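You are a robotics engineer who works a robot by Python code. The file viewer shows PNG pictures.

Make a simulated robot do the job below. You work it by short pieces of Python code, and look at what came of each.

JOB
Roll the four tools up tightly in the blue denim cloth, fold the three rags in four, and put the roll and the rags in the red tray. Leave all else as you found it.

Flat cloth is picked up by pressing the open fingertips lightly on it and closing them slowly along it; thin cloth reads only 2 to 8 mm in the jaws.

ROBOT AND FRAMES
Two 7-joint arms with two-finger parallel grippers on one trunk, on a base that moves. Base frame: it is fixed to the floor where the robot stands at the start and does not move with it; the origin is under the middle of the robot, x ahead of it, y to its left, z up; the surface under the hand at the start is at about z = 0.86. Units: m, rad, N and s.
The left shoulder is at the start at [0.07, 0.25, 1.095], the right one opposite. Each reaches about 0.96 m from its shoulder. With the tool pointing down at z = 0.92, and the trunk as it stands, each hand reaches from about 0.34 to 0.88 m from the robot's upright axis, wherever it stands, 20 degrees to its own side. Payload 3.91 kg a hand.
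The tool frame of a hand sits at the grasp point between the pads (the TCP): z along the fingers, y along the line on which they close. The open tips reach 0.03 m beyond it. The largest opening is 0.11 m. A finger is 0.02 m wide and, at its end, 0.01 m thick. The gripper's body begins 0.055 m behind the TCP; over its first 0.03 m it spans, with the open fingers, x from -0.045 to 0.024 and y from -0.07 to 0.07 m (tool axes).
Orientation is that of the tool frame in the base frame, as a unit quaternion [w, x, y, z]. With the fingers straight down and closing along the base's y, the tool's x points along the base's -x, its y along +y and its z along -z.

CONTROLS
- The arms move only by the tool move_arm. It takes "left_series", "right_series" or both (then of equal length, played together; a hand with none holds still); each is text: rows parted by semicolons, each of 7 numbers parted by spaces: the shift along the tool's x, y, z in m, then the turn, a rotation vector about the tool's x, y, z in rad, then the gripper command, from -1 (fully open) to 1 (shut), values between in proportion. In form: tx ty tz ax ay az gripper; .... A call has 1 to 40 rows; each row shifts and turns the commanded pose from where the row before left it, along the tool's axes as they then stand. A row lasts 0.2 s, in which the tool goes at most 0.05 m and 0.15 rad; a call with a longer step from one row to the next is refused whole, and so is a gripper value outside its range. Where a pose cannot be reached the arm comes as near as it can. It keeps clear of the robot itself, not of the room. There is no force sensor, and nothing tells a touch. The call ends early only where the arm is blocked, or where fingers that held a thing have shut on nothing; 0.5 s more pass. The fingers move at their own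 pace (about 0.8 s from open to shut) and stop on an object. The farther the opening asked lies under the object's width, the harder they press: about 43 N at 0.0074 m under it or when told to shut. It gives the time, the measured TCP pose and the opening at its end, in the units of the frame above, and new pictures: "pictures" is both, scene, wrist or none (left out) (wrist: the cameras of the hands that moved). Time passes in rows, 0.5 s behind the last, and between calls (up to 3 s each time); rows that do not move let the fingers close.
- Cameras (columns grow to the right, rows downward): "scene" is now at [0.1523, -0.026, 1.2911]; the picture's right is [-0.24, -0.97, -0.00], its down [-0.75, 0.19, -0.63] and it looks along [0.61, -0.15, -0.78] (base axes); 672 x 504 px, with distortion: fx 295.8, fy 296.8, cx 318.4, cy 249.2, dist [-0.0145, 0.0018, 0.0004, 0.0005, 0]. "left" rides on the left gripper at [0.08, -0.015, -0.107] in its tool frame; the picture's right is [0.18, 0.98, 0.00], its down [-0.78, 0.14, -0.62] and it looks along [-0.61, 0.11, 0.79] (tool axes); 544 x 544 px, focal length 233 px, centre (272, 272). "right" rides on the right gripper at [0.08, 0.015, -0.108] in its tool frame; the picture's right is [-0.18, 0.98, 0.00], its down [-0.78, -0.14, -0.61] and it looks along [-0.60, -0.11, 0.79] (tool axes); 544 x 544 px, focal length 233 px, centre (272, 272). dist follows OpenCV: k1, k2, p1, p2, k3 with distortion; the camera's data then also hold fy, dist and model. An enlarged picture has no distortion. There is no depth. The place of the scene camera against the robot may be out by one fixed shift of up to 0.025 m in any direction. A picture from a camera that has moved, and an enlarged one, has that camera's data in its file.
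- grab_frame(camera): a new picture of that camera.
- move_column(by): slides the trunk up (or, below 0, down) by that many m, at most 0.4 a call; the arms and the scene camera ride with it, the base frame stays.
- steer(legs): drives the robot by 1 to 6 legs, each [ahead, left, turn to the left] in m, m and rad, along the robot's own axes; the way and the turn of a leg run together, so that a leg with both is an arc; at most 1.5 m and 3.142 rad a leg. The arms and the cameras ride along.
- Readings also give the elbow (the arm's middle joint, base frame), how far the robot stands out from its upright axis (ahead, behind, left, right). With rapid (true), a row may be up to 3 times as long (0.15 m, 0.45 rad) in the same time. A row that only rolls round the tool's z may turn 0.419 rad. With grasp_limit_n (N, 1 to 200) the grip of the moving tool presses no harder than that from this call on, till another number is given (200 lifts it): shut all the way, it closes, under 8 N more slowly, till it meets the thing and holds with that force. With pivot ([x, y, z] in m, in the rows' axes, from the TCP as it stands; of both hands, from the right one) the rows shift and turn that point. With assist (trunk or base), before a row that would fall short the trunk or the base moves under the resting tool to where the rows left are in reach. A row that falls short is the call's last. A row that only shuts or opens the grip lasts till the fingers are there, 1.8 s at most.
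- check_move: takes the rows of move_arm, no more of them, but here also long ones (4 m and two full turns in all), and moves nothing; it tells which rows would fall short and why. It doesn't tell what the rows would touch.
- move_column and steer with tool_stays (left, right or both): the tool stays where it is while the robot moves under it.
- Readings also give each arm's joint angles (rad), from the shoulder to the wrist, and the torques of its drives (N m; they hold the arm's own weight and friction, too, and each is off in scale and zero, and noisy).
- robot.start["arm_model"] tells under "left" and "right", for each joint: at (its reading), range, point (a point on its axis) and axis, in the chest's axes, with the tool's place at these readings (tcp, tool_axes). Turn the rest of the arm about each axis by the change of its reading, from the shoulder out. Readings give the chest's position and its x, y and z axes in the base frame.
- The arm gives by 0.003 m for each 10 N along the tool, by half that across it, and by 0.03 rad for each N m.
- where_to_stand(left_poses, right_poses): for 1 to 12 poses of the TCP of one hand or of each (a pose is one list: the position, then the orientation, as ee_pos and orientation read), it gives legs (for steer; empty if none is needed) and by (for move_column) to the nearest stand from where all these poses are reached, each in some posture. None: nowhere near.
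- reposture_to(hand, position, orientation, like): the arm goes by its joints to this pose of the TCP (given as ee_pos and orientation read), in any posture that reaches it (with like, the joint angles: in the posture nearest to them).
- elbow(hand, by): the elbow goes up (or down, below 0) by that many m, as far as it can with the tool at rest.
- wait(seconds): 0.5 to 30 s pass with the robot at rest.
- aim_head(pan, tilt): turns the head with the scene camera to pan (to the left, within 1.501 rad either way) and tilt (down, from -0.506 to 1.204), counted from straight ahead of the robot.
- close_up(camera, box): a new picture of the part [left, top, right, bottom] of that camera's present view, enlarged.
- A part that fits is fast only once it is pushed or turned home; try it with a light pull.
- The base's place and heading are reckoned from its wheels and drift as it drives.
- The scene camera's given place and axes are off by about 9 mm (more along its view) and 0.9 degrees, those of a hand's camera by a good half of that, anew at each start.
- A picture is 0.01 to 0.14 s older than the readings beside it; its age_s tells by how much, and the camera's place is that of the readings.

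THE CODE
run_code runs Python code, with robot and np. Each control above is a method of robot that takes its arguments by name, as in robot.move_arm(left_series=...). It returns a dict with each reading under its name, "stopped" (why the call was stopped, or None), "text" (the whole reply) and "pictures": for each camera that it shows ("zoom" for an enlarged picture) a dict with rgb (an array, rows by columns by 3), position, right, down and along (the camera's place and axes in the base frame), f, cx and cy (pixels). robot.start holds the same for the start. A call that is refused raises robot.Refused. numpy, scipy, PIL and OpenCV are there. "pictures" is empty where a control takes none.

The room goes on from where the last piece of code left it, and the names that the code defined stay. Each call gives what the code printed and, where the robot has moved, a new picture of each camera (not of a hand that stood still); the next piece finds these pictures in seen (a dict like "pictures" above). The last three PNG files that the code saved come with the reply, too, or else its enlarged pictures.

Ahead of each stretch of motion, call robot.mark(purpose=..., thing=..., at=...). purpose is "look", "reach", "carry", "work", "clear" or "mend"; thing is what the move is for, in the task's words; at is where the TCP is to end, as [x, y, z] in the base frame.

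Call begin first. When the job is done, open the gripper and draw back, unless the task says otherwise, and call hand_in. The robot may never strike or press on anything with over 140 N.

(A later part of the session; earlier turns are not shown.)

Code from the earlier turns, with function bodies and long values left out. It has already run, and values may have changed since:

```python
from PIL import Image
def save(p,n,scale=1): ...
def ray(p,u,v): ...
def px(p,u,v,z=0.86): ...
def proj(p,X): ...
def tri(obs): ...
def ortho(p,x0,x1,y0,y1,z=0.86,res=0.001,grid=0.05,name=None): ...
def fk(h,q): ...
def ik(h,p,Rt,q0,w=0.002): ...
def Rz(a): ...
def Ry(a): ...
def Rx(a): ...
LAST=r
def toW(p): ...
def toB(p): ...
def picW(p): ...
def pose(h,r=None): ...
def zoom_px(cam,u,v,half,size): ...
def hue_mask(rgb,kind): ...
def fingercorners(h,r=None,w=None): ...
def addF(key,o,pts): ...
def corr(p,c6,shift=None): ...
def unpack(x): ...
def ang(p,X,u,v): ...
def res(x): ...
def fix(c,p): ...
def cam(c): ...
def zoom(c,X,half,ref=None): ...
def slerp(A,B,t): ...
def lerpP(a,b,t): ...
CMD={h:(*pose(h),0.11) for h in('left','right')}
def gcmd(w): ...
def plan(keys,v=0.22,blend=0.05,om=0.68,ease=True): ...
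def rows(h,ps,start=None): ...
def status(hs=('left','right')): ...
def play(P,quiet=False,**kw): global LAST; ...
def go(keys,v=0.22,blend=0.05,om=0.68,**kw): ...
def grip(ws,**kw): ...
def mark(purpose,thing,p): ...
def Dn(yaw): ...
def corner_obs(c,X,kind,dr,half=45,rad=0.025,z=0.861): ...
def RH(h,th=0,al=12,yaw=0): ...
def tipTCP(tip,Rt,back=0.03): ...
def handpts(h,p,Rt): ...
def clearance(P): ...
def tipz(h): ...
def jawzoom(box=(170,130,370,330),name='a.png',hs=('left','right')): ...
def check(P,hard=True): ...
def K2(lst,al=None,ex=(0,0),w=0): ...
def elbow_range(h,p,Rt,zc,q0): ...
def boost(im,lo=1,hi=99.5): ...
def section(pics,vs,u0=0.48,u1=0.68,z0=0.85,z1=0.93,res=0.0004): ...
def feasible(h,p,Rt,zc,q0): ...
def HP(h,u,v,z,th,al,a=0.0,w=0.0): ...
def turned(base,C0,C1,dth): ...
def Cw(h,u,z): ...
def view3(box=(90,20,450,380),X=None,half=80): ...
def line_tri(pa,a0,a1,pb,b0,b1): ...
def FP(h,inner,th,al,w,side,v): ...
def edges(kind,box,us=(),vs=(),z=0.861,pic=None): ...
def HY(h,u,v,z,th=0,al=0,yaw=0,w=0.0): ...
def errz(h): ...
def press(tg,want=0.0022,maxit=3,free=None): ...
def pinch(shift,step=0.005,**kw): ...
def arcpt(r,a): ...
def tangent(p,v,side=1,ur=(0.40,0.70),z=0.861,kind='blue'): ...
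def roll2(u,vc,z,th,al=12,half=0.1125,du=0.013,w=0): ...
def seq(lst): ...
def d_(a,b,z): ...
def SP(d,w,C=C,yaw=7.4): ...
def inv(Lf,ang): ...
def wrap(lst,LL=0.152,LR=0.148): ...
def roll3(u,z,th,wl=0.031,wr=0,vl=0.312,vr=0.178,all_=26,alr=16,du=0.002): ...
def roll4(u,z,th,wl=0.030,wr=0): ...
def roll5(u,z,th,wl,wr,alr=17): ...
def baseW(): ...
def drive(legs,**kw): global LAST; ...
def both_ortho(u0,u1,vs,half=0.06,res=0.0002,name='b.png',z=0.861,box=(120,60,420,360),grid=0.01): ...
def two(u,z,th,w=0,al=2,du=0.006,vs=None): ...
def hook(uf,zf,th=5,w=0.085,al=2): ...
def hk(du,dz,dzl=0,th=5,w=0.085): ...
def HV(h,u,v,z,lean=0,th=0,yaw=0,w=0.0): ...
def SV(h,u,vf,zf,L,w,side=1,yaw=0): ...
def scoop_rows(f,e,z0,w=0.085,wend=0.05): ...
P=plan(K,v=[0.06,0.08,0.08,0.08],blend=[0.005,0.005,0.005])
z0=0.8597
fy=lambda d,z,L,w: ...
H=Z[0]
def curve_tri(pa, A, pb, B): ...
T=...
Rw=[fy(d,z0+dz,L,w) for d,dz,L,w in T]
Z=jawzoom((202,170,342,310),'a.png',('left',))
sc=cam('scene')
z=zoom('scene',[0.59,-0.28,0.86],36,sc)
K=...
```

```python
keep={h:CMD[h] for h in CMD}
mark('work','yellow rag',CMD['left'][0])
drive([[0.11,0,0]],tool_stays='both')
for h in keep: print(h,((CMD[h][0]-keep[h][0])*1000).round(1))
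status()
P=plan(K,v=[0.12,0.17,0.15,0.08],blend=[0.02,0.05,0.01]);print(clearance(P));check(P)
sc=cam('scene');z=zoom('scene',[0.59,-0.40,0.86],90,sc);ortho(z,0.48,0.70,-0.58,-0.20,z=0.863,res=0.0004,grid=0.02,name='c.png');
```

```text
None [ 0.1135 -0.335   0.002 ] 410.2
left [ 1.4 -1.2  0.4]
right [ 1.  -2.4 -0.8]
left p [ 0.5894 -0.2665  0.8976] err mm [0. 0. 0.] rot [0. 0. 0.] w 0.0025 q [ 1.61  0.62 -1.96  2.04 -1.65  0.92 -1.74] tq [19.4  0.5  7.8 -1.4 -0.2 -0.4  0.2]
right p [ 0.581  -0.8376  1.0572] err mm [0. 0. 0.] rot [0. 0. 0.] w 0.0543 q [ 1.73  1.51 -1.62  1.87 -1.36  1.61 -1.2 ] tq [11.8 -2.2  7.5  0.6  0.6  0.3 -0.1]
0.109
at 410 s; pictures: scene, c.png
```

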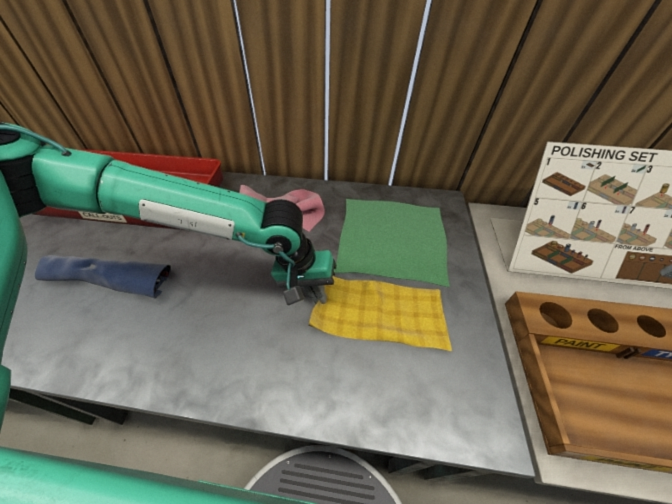

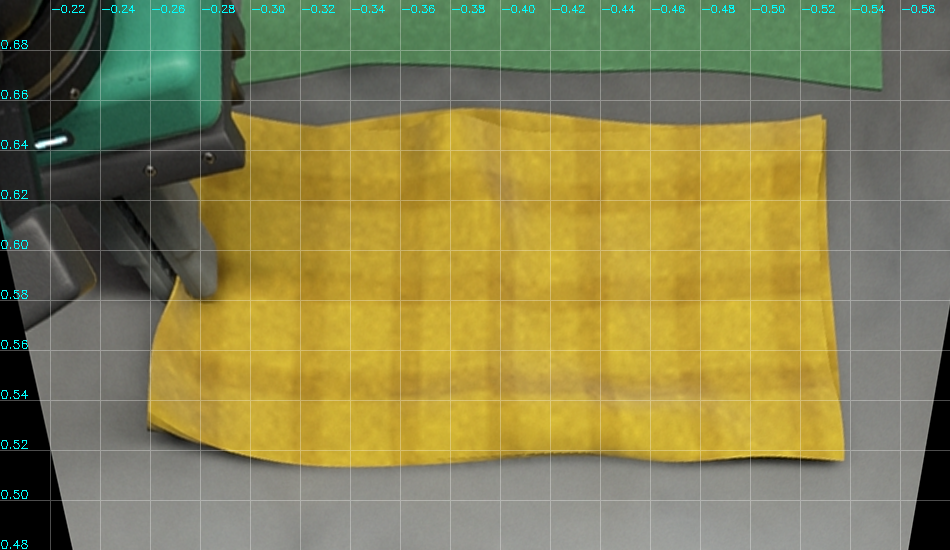

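```python
K={'left':[HV('left',0.588,-0.293,0.905,12),HV('left',0.587,-0.395,0.982,-10),HV('left',0.586,-0.497,0.928,-28),HV('left',0.586,-0.511,0.908,-32)]}
P=plan(K,v=[0.12,0.17,0.15,0.08],blend=[0.02,0.05,0.01]);print(clearance(P));check(P)
mark('work','yellow rag',K['left'][-1][0])
play(P)
Z=jawzoom((72,40,472,440),'a.png',('left',))
sc=cam('scene');z=zoom('scene',[0.59,-0.46,0.87],65,sc);save(z,'b.png',1)
```

```text
0.094
rows 13 t 413.3
left p [ 0.585  -0.5258  0.938 ] err mm [-1.   1.1  0.1] rot [-0.006 -0.002 -0.005] w 0.0027 q [ 1.43 -0.4  -1.69  1.1  -1.7   2.   -1.64] tq [20.5 -1.9  7.6 -1.  -0.2  0.1  0.2]
at 413 s; pictures: scene, left, a.png, b.png
```

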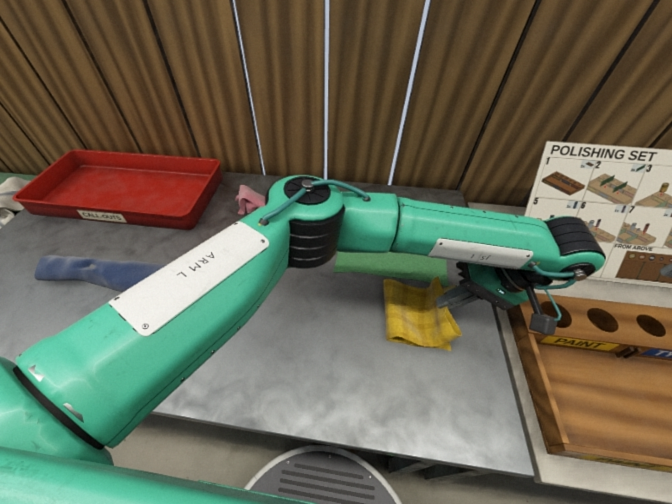

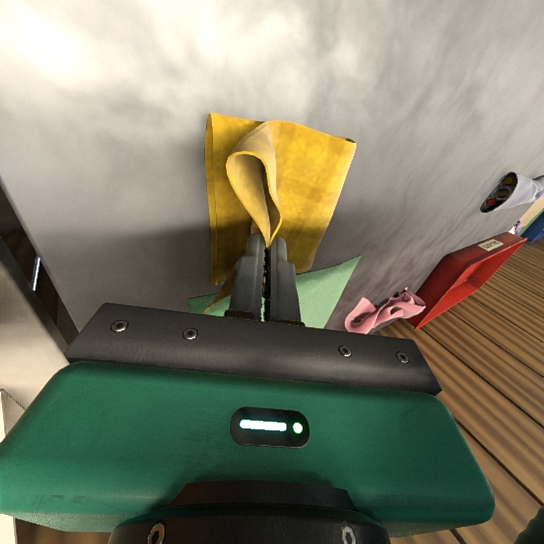

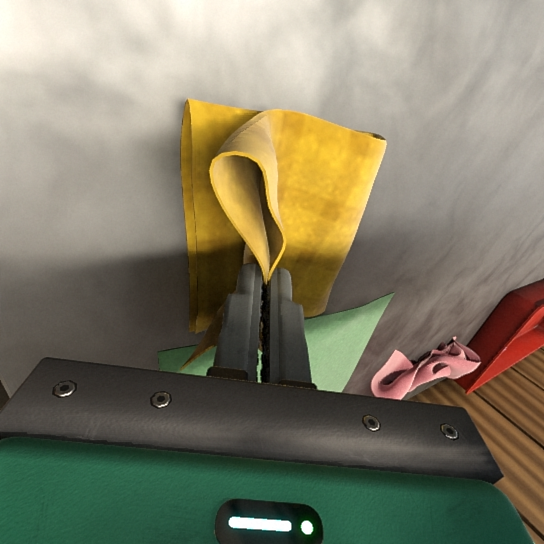

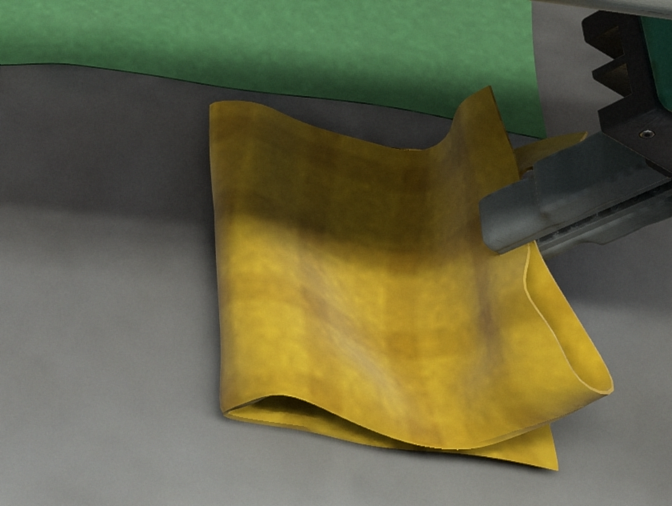

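```python
H=Z[0]
print('lower right edge',[px(H,*p,0.861) for p in ((189,99),(181,180),(190,330))])
print('fold',[px(H,*p,0.864) for p in ((386,140),(355,220),(327,305))])
print('scene', px(z,557,470,0.861),px(z,222,413,0.864),px(z,210,102,0.866))
print('spine corner',tri([(H,213,160),(z,611,390)]))
print(tipz('left'))
for L_ in (-25,-20,-15):
    K={'left':[HV('left',0.586,-0.520,0.876,L_),HV('left',0.586,-0.527,0.880,L_,w=0.014),HV('left',0.586,-0.555,0.886,L_+8,w=0.026),HV('left',0.60,-0.555,0.93,L_+15,w=0.04)]}
    print(L_,check(plan(K,v=0.06,blend=0.005),False))
```

```text
lower right edge [array([ 0.5173, -0.5315,  0.861 ]), array([ 0.5521, -0.535 ,  0.861 ]), array([ 0.6554, -0.5283,  0.861 ])]
fold [array([ 0.524 , -0.3976,  0.864 ]), array([ 0.5793, -0.4005,  0.864 ]), array([ 0.6618, -0.3981,  0.864 ])]
scene [ 0.5162 -0.5379  0.861 ] [ 0.5189 -0.4151  0.864 ] [ 0.6605 -0.4091  0.866 ]
spine corner (array([ 0.5275, -0.5413,  0.9103]), [np.float64(0.0017417199330672169), np.float64(0.0017417199330675393)])
[ 0.5851 -0.5101  0.9125]
-25 True
-20 True
-15 True
at 413 s; pictures: scene
```

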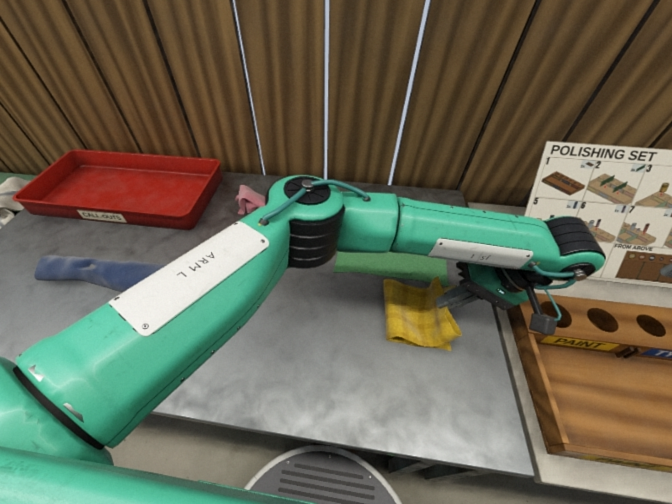

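```python
K={'left':[HV('left',0.585,-0.517,0.875,-26),HV('left',0.585,-0.522,0.879,-25,w=0.014),HV('left',0.585,-0.548,0.888,-17,w=0.026)]}
P=plan(K,v=[0.08,0.04,0.08],blend=[0,0.003]);check(P)
mark('work','yellow rag',K['left'][0][0])
play(P,quiet=True)
gv={'left':-0.319,'right':-0.533}
K={'left':[HV('left',0.61,-0.545,0.94,-8,w=0.04),HY('left',0.72,-0.38,0.96,0,4,-45,0.046),HY('left',0.802,gv['left'],0.92,0,4,0,0.046),HY('left',0.802,gv['left'],0.89,0,4,0,0.046)],
   'right':[HY('right',0.60,-0.82,1.03,0,10,0,0.05),HY('right',0.71,-0.64,0.98,0,8,0,0.046),HY('right',0.802,gv['right'],0.92,0,4,0,0.046),HY('right',0.802,gv['right'],0.89,0,4,0,0.046)]}
P=plan(K,v=[0.16,0.24,0.22,0.12],blend=[0.03,0.06,0.015]);print(clearance(P));check(P)
mark('reach','green rag',K['right'][-1][0])
play(P)
sc=cam('scene');z=zoom('scene',[0.59,-0.46,0.87],60,sc);save(z,'b.png',1)
L=cam('left');Rr=cam('right')
a=ortho(L,0.64,0.97,-0.58,-0.26,z=0.861,res=0.0006,grid=0.02);b=ortho(Rr,0.64,0.97,-0.58,-0.26,z=0.861,res=0.0006,grid=0.02)
Image.fromarray(np.hstack([a,b])).save('a.png')
```

```text
0.026
rows 16 t 418.5
left p [ 0.8015 -0.3167  0.924 ] err mm [-0.5  0.2 -0.4] rot [-0.002  0.001 -0.001] w 0.045 q [ 1.39  0.23 -1.49  1.2  -1.7   1.48 -0.61] tq [25.8  0.2  9.1 -0.  -0.2 -0.4  0.2]
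right p [ 0.8013 -0.534   0.9191] err mm [-0.7  1.1  0.7] rot [-0.    -0.001  0.   ] w 0.0452 q [ 1.52  0.59 -1.72  1.37 -1.53  1.34 -0.8 ] tq [27.   1.   7.   1.4  0.4  0.2  0. ]
at 419 s; pictures: scene, right, left, b.png, a.png
```

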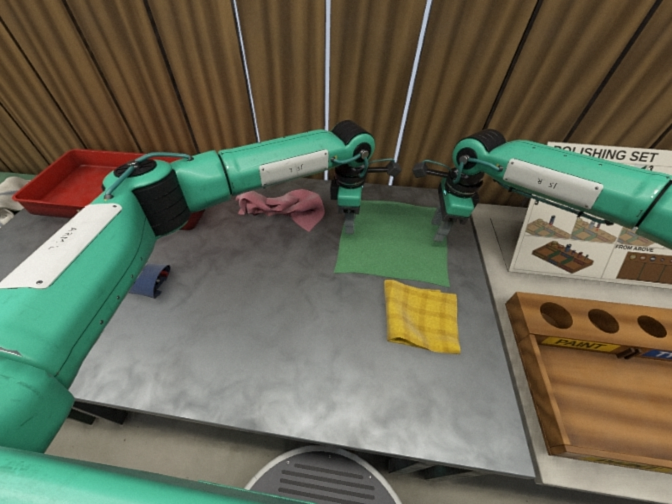

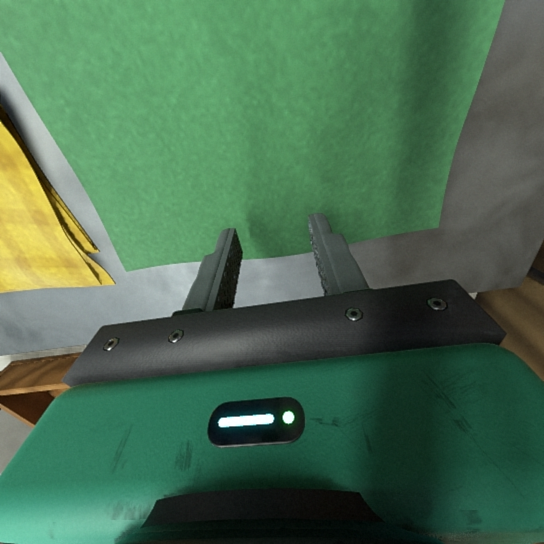

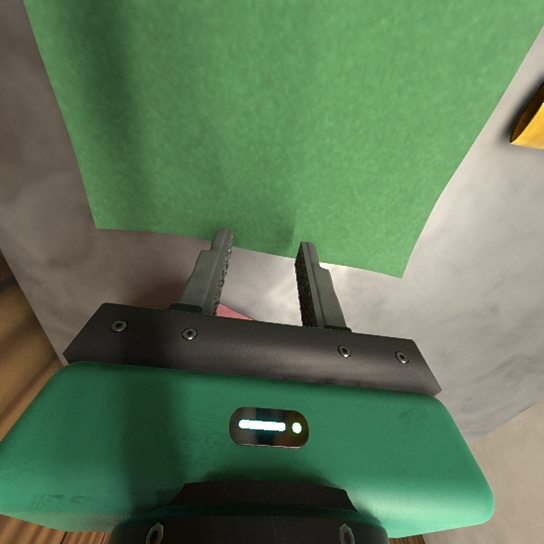

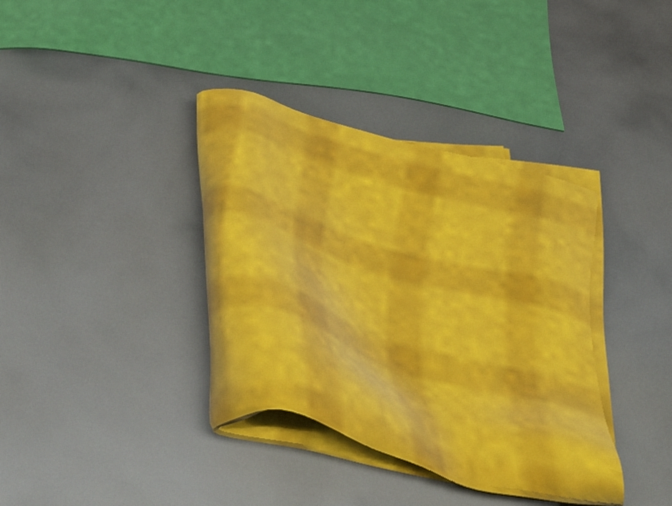

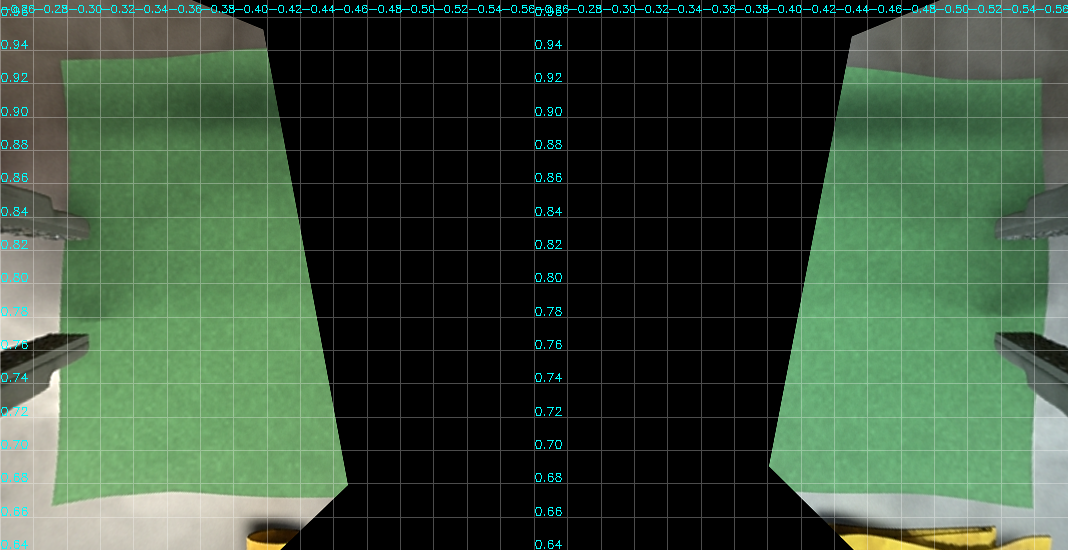

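```python
z=zoom('scene',[0.585,-0.48,0.87],66,sc)
ortho(z,0.48,0.70,-0.61,-0.37,z=0.866,res=0.0003,grid=0.02,name='a.png')
zr=zoom('right',[0.60,-0.52,0.865],70);save(zr,'b.png',1.5)
z2=zoom('scene',[0.80,-0.425,0.86],85,sc)
edges('green',(0.66,0.97,-0.60,-0.26),us=(0.70,0.75,0.80,0.85),vs=(-0.31,-0.34,-0.42,-0.50,-0.545),pic=z2)
ortho(z2,0.64,0.97,-0.60,-0.26,z=0.861,res=0.0005,grid=0.02,name='c.png');
```

```text
u 0.7 v edges -0.2970 -0.5535
u 0.75 v edges -0.2975 -0.5580
u 0.8 v edges -0.2990 -0.5640
u 0.85 v edges -0.3280 -0.5485
v -0.31 u edges 0.9015 0.6690
v -0.34 u edges 0.9700 0.6740
v -0.42 u edges 0.9395 0.6720
v -0.5 u edges 0.9310 0.6710
v -0.545 u edges 0.9300 0.6655
at 419 s; pictures: a.png, b.png, c.png
```

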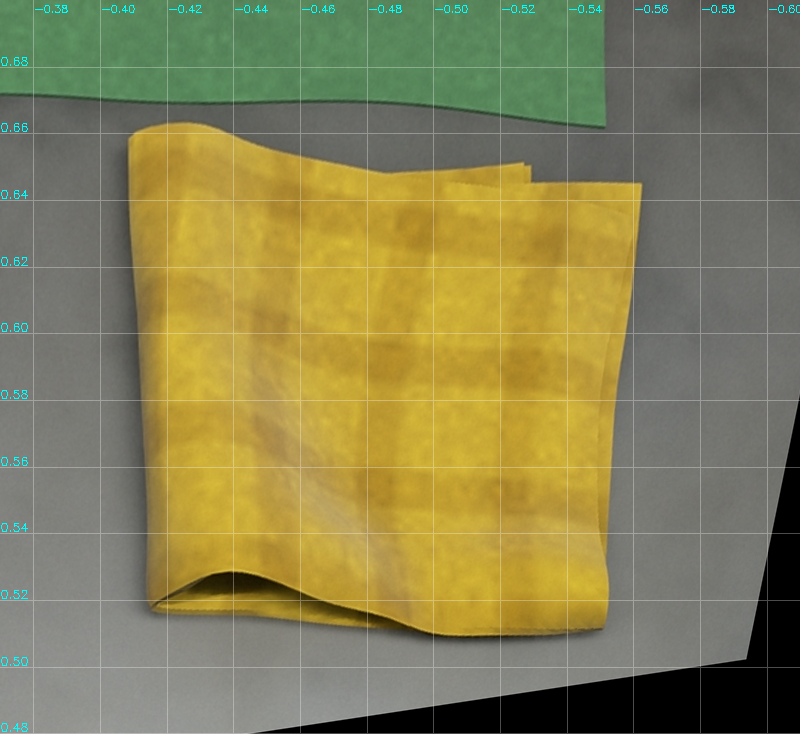

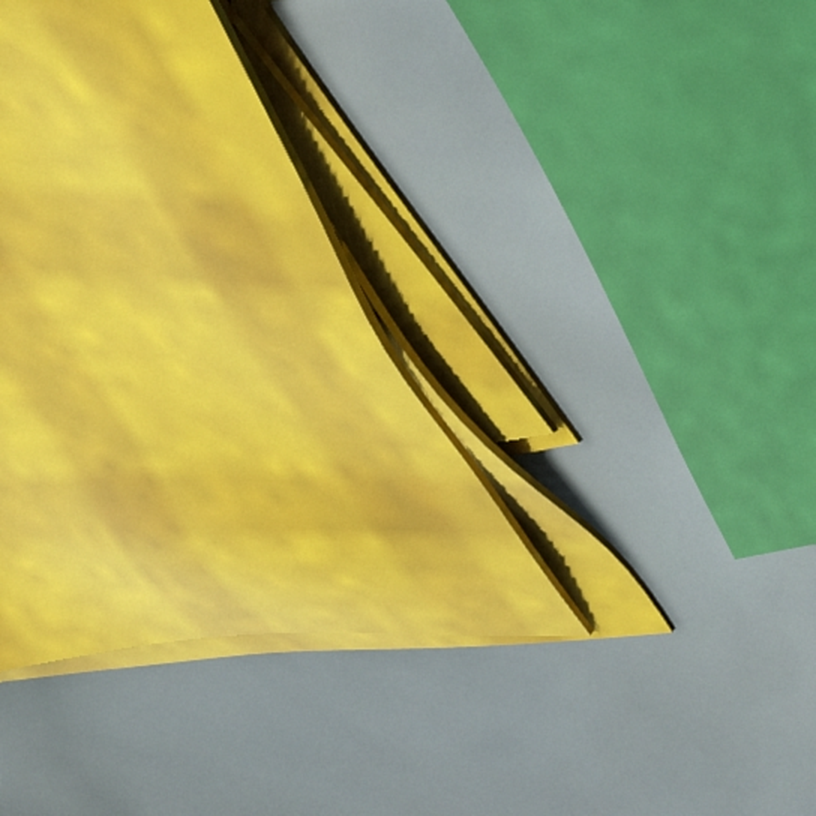

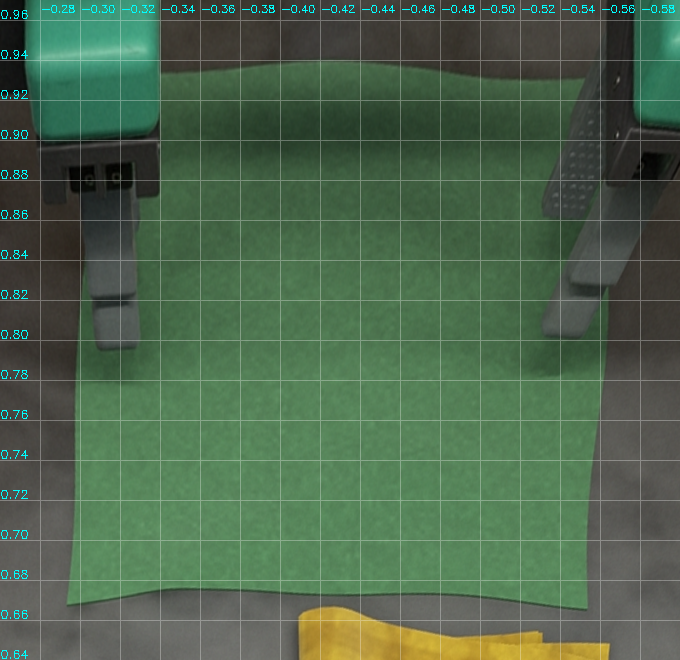

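```python
gv={'left':-0.323,'right':-0.540};gu={'left':0.802,'right':0.797}
tg={'left':HY('left',gu['left'],gv['left'],0.8575,0,3,0,0.046),'right':HY('right',gu['right'],gv['right'],0.8585,0,3,0,0.046)}
print(clearance({h:[t] for h,t in tg.items()}))
mark('reach','green rag',tg['right'][0])
press(tg,want=0.003,free={'left':0,'right':0})
pinch({'left':[0,0,0],'right':[0,0,0]},step=0.006)
Z=jawzoom((72,40,472,440))
```

```text
0.024
held back mm {'left': np.float64(4.8), 'right': np.float64(3.2)} {'left': array([ 0.8015, -0.3225,  0.8668]), 'right': array([ 0.7957, -0.5389,  0.8602])}
rows 9 t 423.2
left p [ 0.802  -0.3215  0.8968] err mm [-0.  -0.   4.8] rot [-0.    -0.     0.002] w 0.0023 q [ 1.36  0.2  -1.52  1.16 -1.73  1.45 -0.62] tq [20.4  0.5  5.4 -0.6 -0.3 -0.3  0.2]
right p [ 0.7959 -0.5406  0.8901] err mm [-1.1  1.   3.1] rot [ 0.003  0.    -0.001] w 0.0025 q [ 1.48  0.6  -1.73  1.37 -1.57  1.31 -0.8 ] tq [24.8  2.   6.1  1.4  0.2  0.4 -0. ]
at 423 s; pictures: scene, right, left, a.png
```

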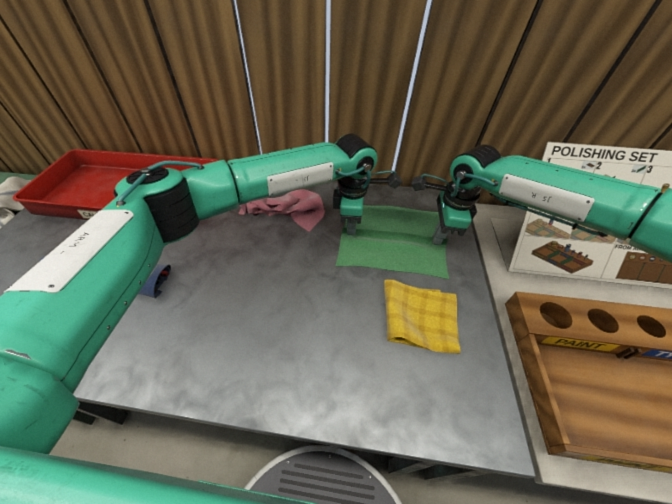

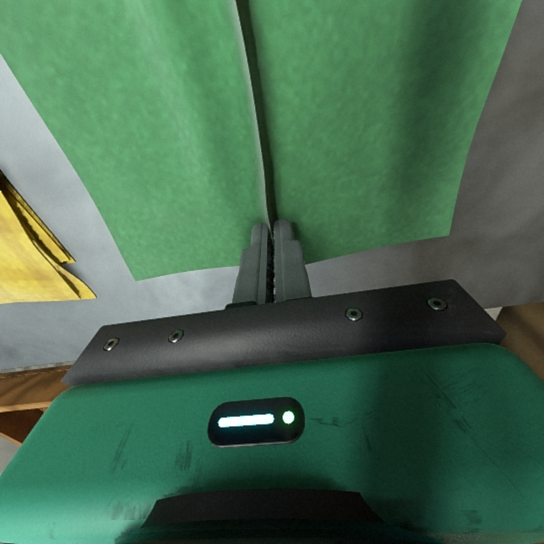

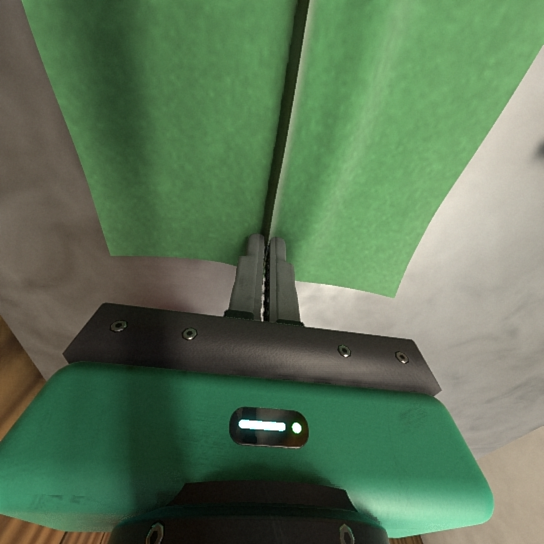

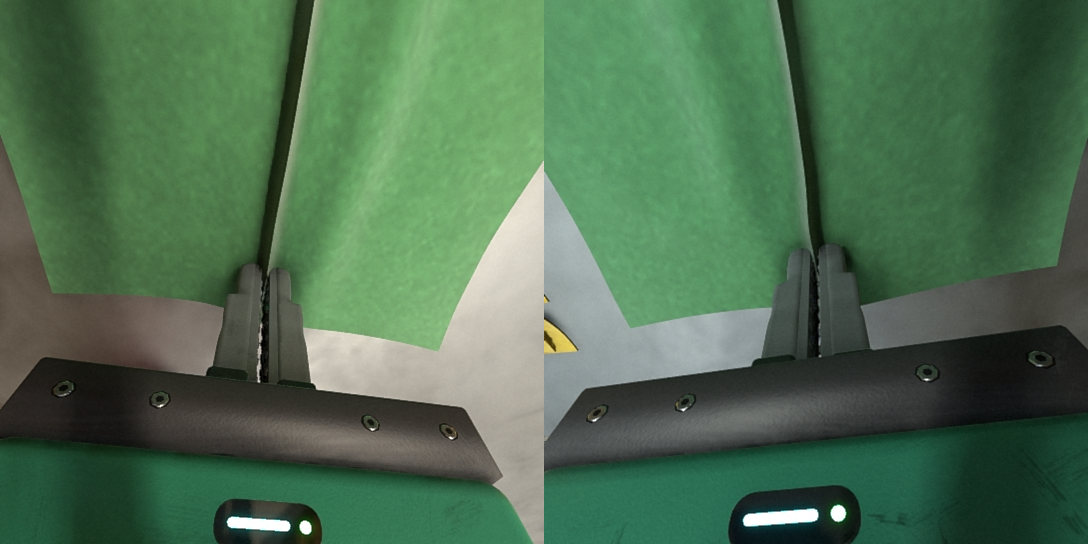

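```python
def gr(u,z,th=0,w=0,al=3): return {'left':HY('left',u+0.002,gv['left'],z,th,al,0,w),'right':HY('right',u-0.002,gv['right'],z,th,al,0,w)}
K=seq([gr(0.80,0.93),gr(0.845,0.995,4)])
P=plan(K,v=0.15,blend=0.04);print(clearance(P));check(P)
mark('work','green rag',K['right'][-1][0])
play(P)
Z=jawzoom((72,40,472,440))
sc=cam('scene');z=zoom('scene',[0.84,-0.43,0.93],75,sc);save(z,'b.png',1)
```

```text
0.024
rows 6 t 424.9
left p [ 0.8447 -0.321   1.0296] err mm [-0.2  0.4  0.2] rot [0.001 0.007 0.   ] w 0.0023 q [ 1.54  0.16 -1.44  1.06 -1.68  1.58 -0.68] tq [27.8  1.2  8.1 -0.7 -0.5 -0.4  0.2]
right p [ 0.8402 -0.5405  1.0243] err mm [-0.8  1.   0.9] rot [-0.004  0.001  0.002] w 0.0025 q [ 1.66  0.56 -1.68  1.29 -1.49  1.45 -0.86] tq [28.3  0.   7.4  0.1  0.2  0.3  0. ]
at 426 s; pictures: scene, right, left, a.png, b.png
```

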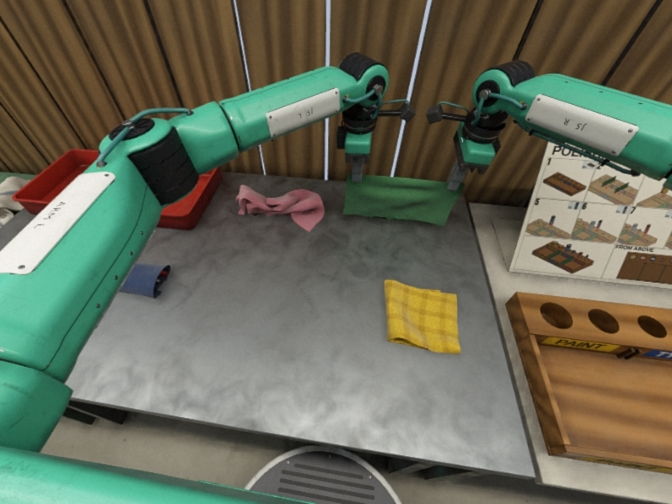

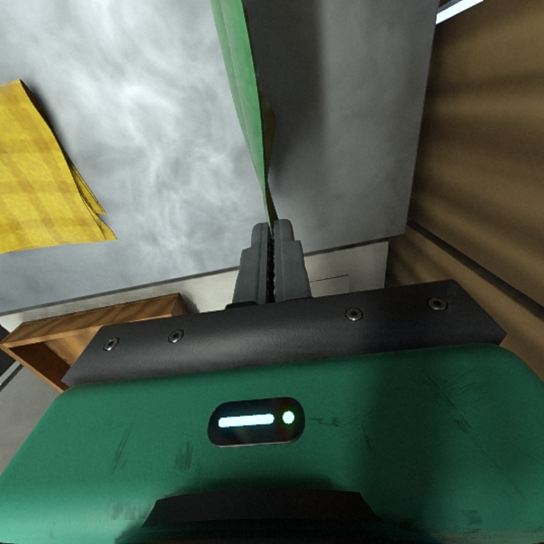

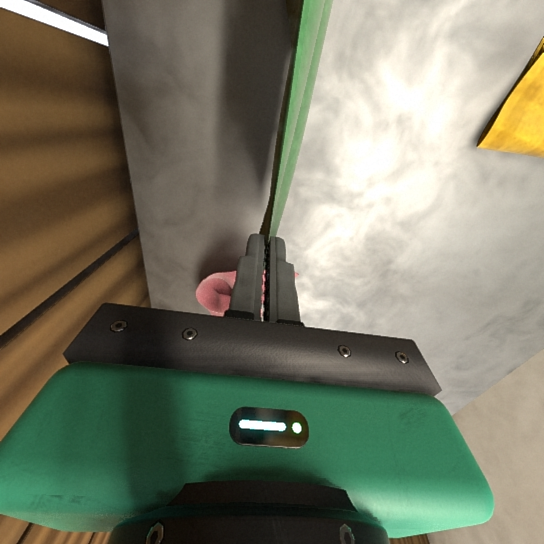

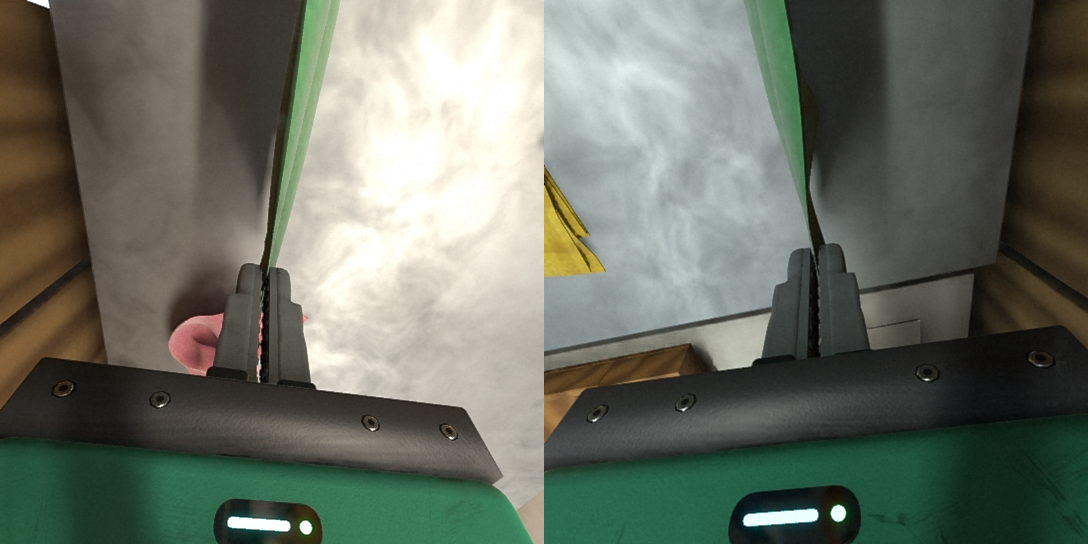

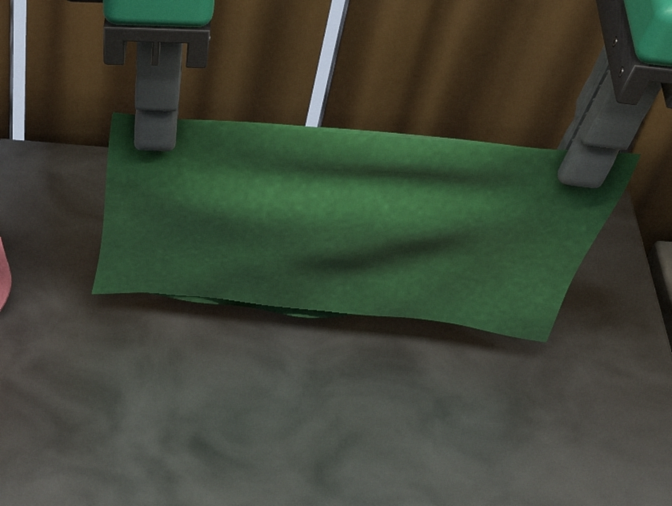

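```python
old=dict(sc);old['position']=np.array(sc['position'])+np.array([-0.1137,0.0027,0])
print('top left',tri([(old,533,117),(sc,548,142)]),'bottom left',tri([(old,497,236),(sc,509,270)]))
Rr=cam('right');save(Rr,'a.png',1.5)
for zz in (0.75,0.8,0.85): print(zz,px(sc,509,270,zz),px(Rr,316,283,zz))
print(LAST['right_elbow'] if 'right_elbow' in LAST else [k for k in LAST if 'elb' in k])
```

```text
top left (array([ 0.9133, -0.7192,  1.0845]), [np.float64(0.0005530643105472205), np.float64(0.000553064310547507)]) bottom left (array([ 0.7457, -0.7034,  0.8463]), [np.float64(0.002055252021202817), np.float64(0.0020552520212029674)])
0.75 [ 0.8282 -0.7706  0.75  ] [ 0.9038 -0.7896  0.75  ]
0.8 [ 0.7859 -0.737   0.8   ] [ 0.8963 -0.7483  0.8   ]
0.85 [ 0.7436 -0.7034  0.85  ] [ 0.8887 -0.7071  0.85  ]
[0.6609, -1.1172, 1.2298]
at 426 s; pictures: a.png
```

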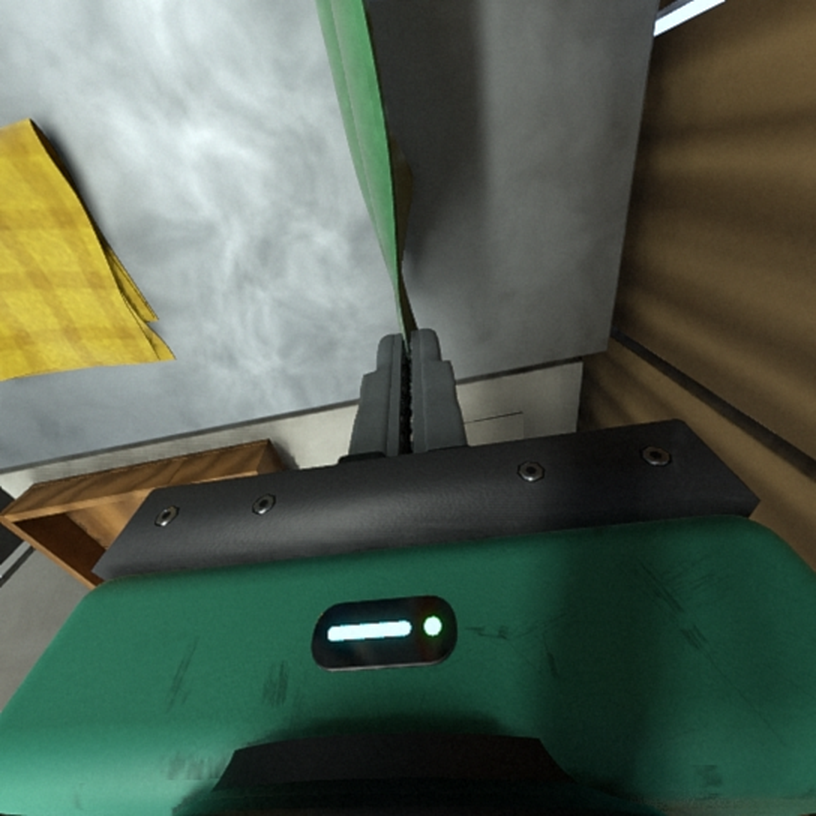

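```python
def gr(u,z,th=0,w=0,al=3,dv=0.0): return {'left':HY('left',u+0.002,gv['left']+dv,z,th,al,0,w),'right':HY('right',u-0.002,gv['right']+dv,z,th,al,0,w)}
K=seq([gr(0.826,0.975,8,dv=0.012),gr(0.775,0.922,20,dv=0.015),gr(0.722,0.878,30,dv=0.015),gr(0.714,0.872,31,dv=0.015)])
P=plan(K,v=[0.14,0.15,0.13,0.07],blend=[0.02,0.03,0.005]);print(clearance(P));check(P)
K2=seq([gr(0.710,0.877,31,0.013,dv=0.015),gr(0.688,0.886,28,0.022,dv=0.015),gr(0.675,0.925,15,0.035,dv=0.015)])
mark('work','green rag',K['right'][-1][0])
play(P,quiet=True)
mark('clear','green rag',K2['right'][-1][0])
go(K2,v=[0.04,0.08,0.15],blend=[0.003,0.012])
sc=cam('scene');z=zoom('scene',[0.76,-0.415,0.86],80,sc);save(z,'b.png',1)
L=cam('left');Rr=cam('right')
a=ortho(L,0.66,0.88,-0.58,-0.26,z=0.862,res=0.0006,grid=0.02);b=ortho(Rr,0.66,0.88,-0.58,-0.26,z=0.862,res=0.0006,grid=0.02)
Image.fromarray(np.hstack([a,b])).save('a.png')
```

```text
0.024
rows 6 t 429.8
left p [ 0.669  -0.3056  0.9589] err mm [-0.2  0.8  0.5] rot [ 0.002  0.001 -0.003] w 0.0353 q [ 1.42  0.44 -1.54  1.88 -1.97  1.49 -0.13] tq [21.4  0.4  9.1 -0.7 -0.7 -0.4  0.2]
right p [ 0.664  -0.5258  0.9535] err mm [-1.3  0.7  1.1] rot [-0.001  0.002  0.004] w 0.0353 q [ 1.6   0.85 -1.77  2.05 -1.88  1.26 -0.32] tq [20.8 -0.4  6.8  1.5  0.1  0.2 -0. ]
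at 430 s; pictures: scene, right, left, b.png, a.png
```

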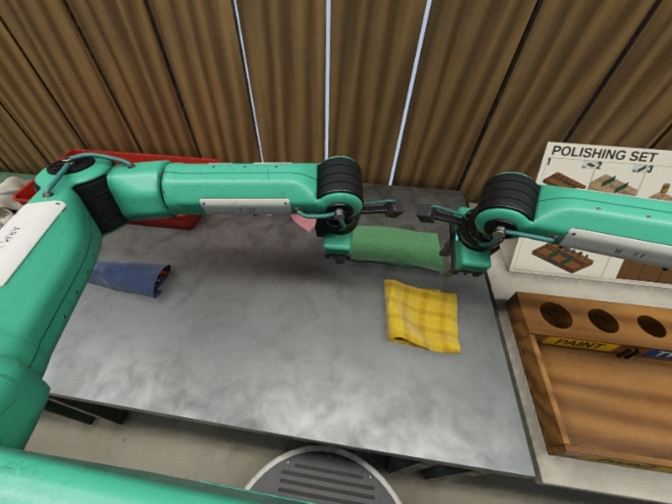

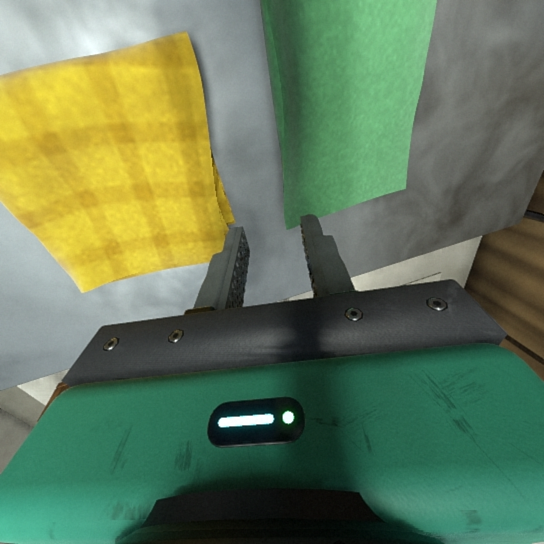

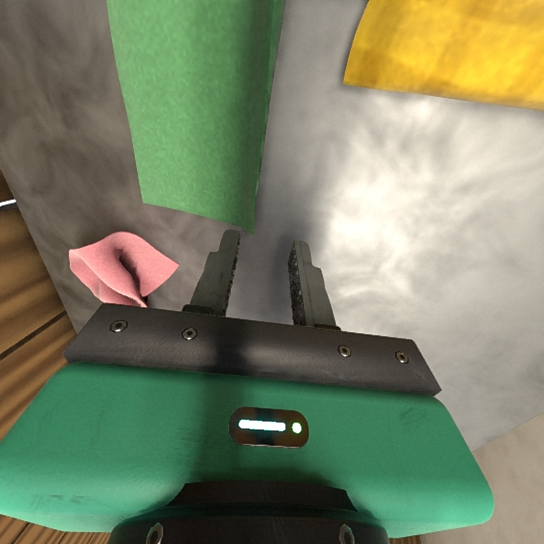

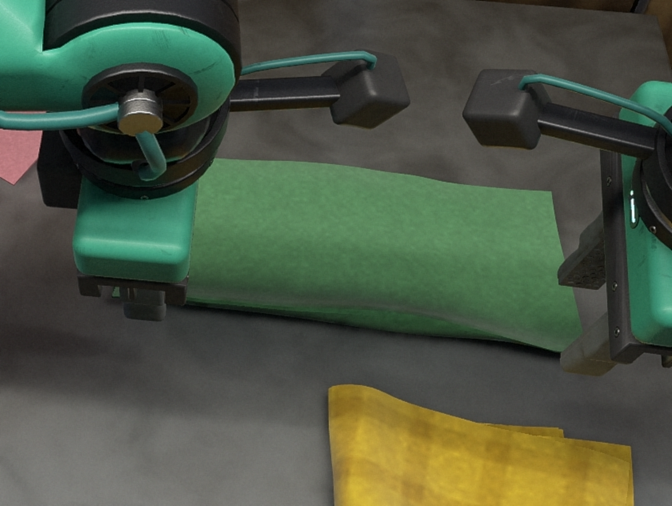

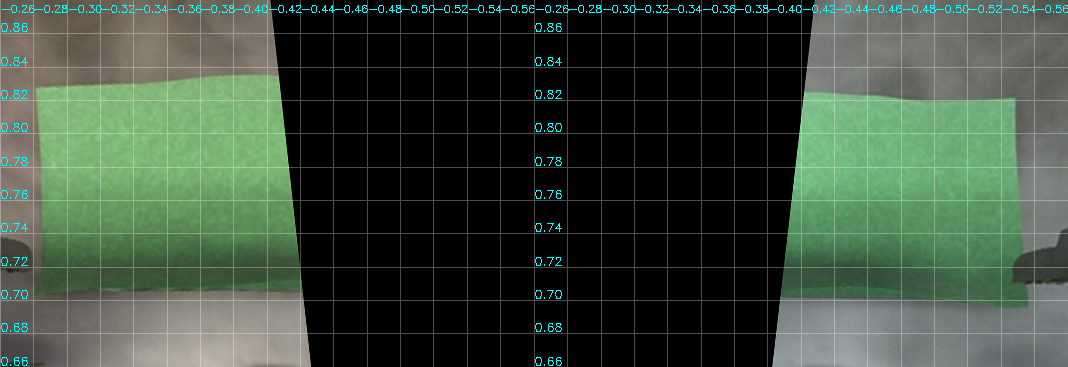

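```python
ug=0.766
K={'left':[HY('left',0.68,-0.17,0.98,8,6,0,0.04),HY('left',0.69,0.03,1.01,5,8,0,0.046),HY('left',0.69,0.05,1.01,5,8,0,0.046),HY('left',0.69,0.05,1.01,5,8,0,0.046)],
   'right':[HY('right',0.70,-0.47,0.945,8,2,30,0.04),HV('right',0.755,-0.32,0.93,3,w=0.044),SV('right',ug,-0.274,0.895,6,0.044),SV('right',ug,-0.275,0.876,8,0.044)]}
P=plan(K,v=[0.24,0.24,0.16,0.1],blend=[0.05,0.03,0.008]);print(clearance(P));check(P)
mark('reach','green rag',K['right'][-1][0])
play(P)
Rr=cam('right');ortho(Rr,0.68,0.85,-0.38,-0.22,z=0.861,res=0.0003,grid=0.01,name='a.png')
Z=jawzoom((172,140,372,340),'b.png',('right',))
```

```text
0.037
rows 15 t 433.8
left p [0.688  0.054  1.0435] err mm [ 0.6 -0.2 -0.6] rot [-0.     0.001 -0.002] w 0.0443 q [ 1.48  1.16 -1.36  1.79 -1.52  1.55 -0.95] tq [15.9  2.1  9.5 -1.2 -0.2 -0.4  0.2]
right p [ 0.7651 -0.2923  0.9078] err mm [-0.9  0.3  0.5] rot [-0.001  0.004 -0.002] w 0.0443 q [ 1.54  0.05 -1.81  1.16 -1.57  1.47 -2.02] tq [29.   0.7  6.2  0.6  0.3  0.4 -0. ]
at 434 s; pictures: scene, right, left, a.png, b.png
```

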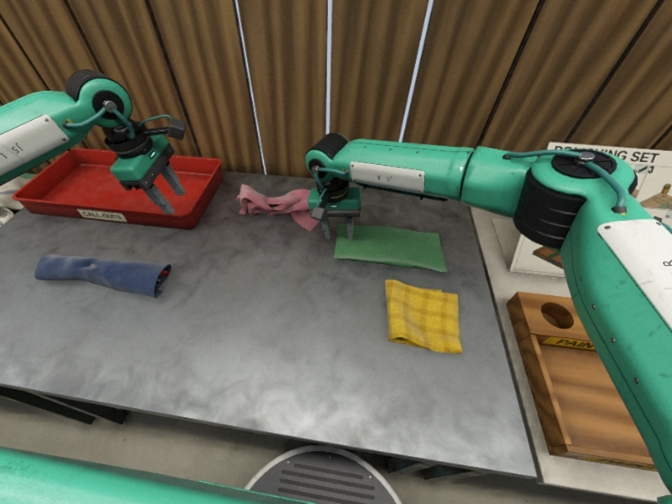

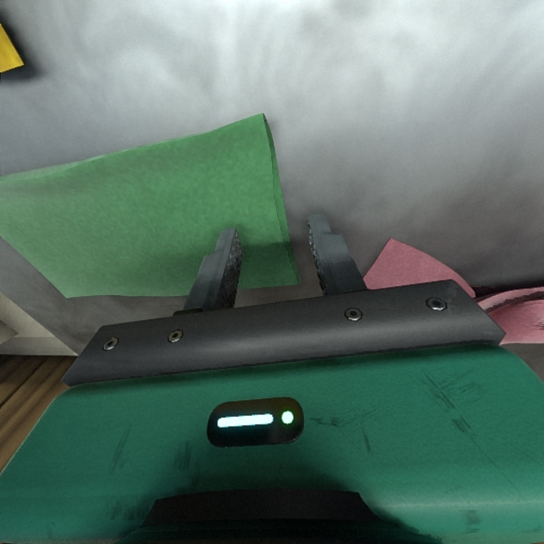

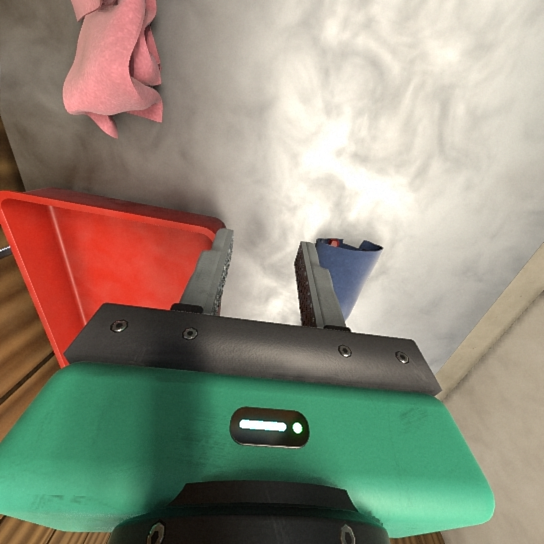

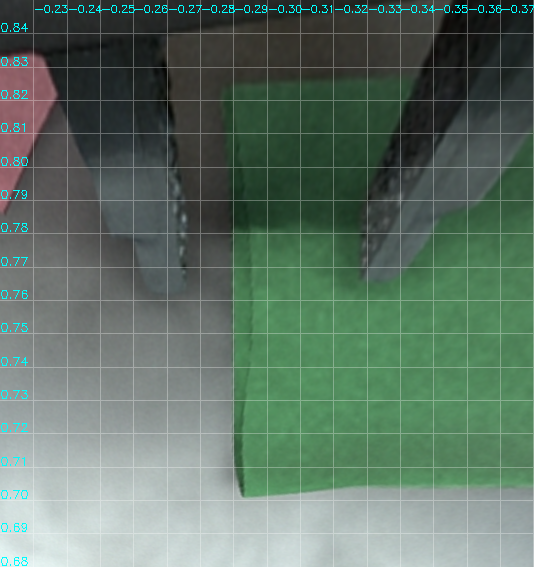

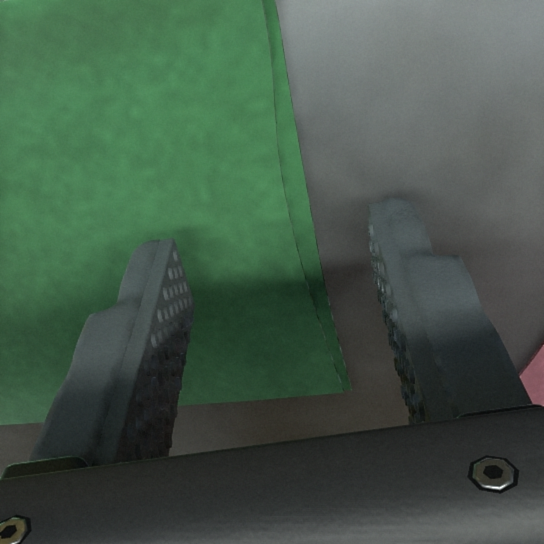

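```python
ug=0.764
fg=lambda d,z,L,w: SV('right',ug,-0.2895-d,z,L,w)
mark('reach','green rag',fg(0.016,0.865,18,0)[0])
e0=errz('right')
go({'right':[fg(-0.008,0.866,8,0.044),fg(-0.006,0.8595,8,0.044)]},v=[0.08,0.035],blend=0,quiet=True)
e=errz('right')-0.0003;print('held back',round(1000*e,1))
if e<0.0006:
    play({'right':[fg(-0.005,0.8575,8,0.044)]},quiet=True);e=errz('right')-0.0003;print('held back',round(1000*e,1));z0=0.8575+e
else: z0=0.8595+e
print(z0)
T=[(0.001,-0.0005,8),(0.0035,0.0004,8),(0.0055,0.004,9),(0.008,0.008,11),(0.011,0.011,13),(0.014,0.011,14)]
play({'right':[fg(d,z0+dz,L,0.044) for d,dz,L in T]})
Z=jawzoom((202,170,342,310),'a.png',('right',))
sc=cam('scene');z=zoom('scene',[0.765,-0.31,0.86],36,sc);save(z,'b.png',1)
```

```text
held back 1.5
0.8610301497166316
rows 6 t 436.4
right p [ 0.7621 -0.3166  0.9053] err mm [-1.9  0.9  0.3] rot [-0.001 -0.003  0.002] w 0.0443 q [ 1.56  0.06 -1.85  1.18 -1.59  1.52 -2.01] tq [28.6  0.3  6.4  0.1  0.2  0.5 -0.1]
at 436 s; pictures: scene, right, a.png, b.png
```

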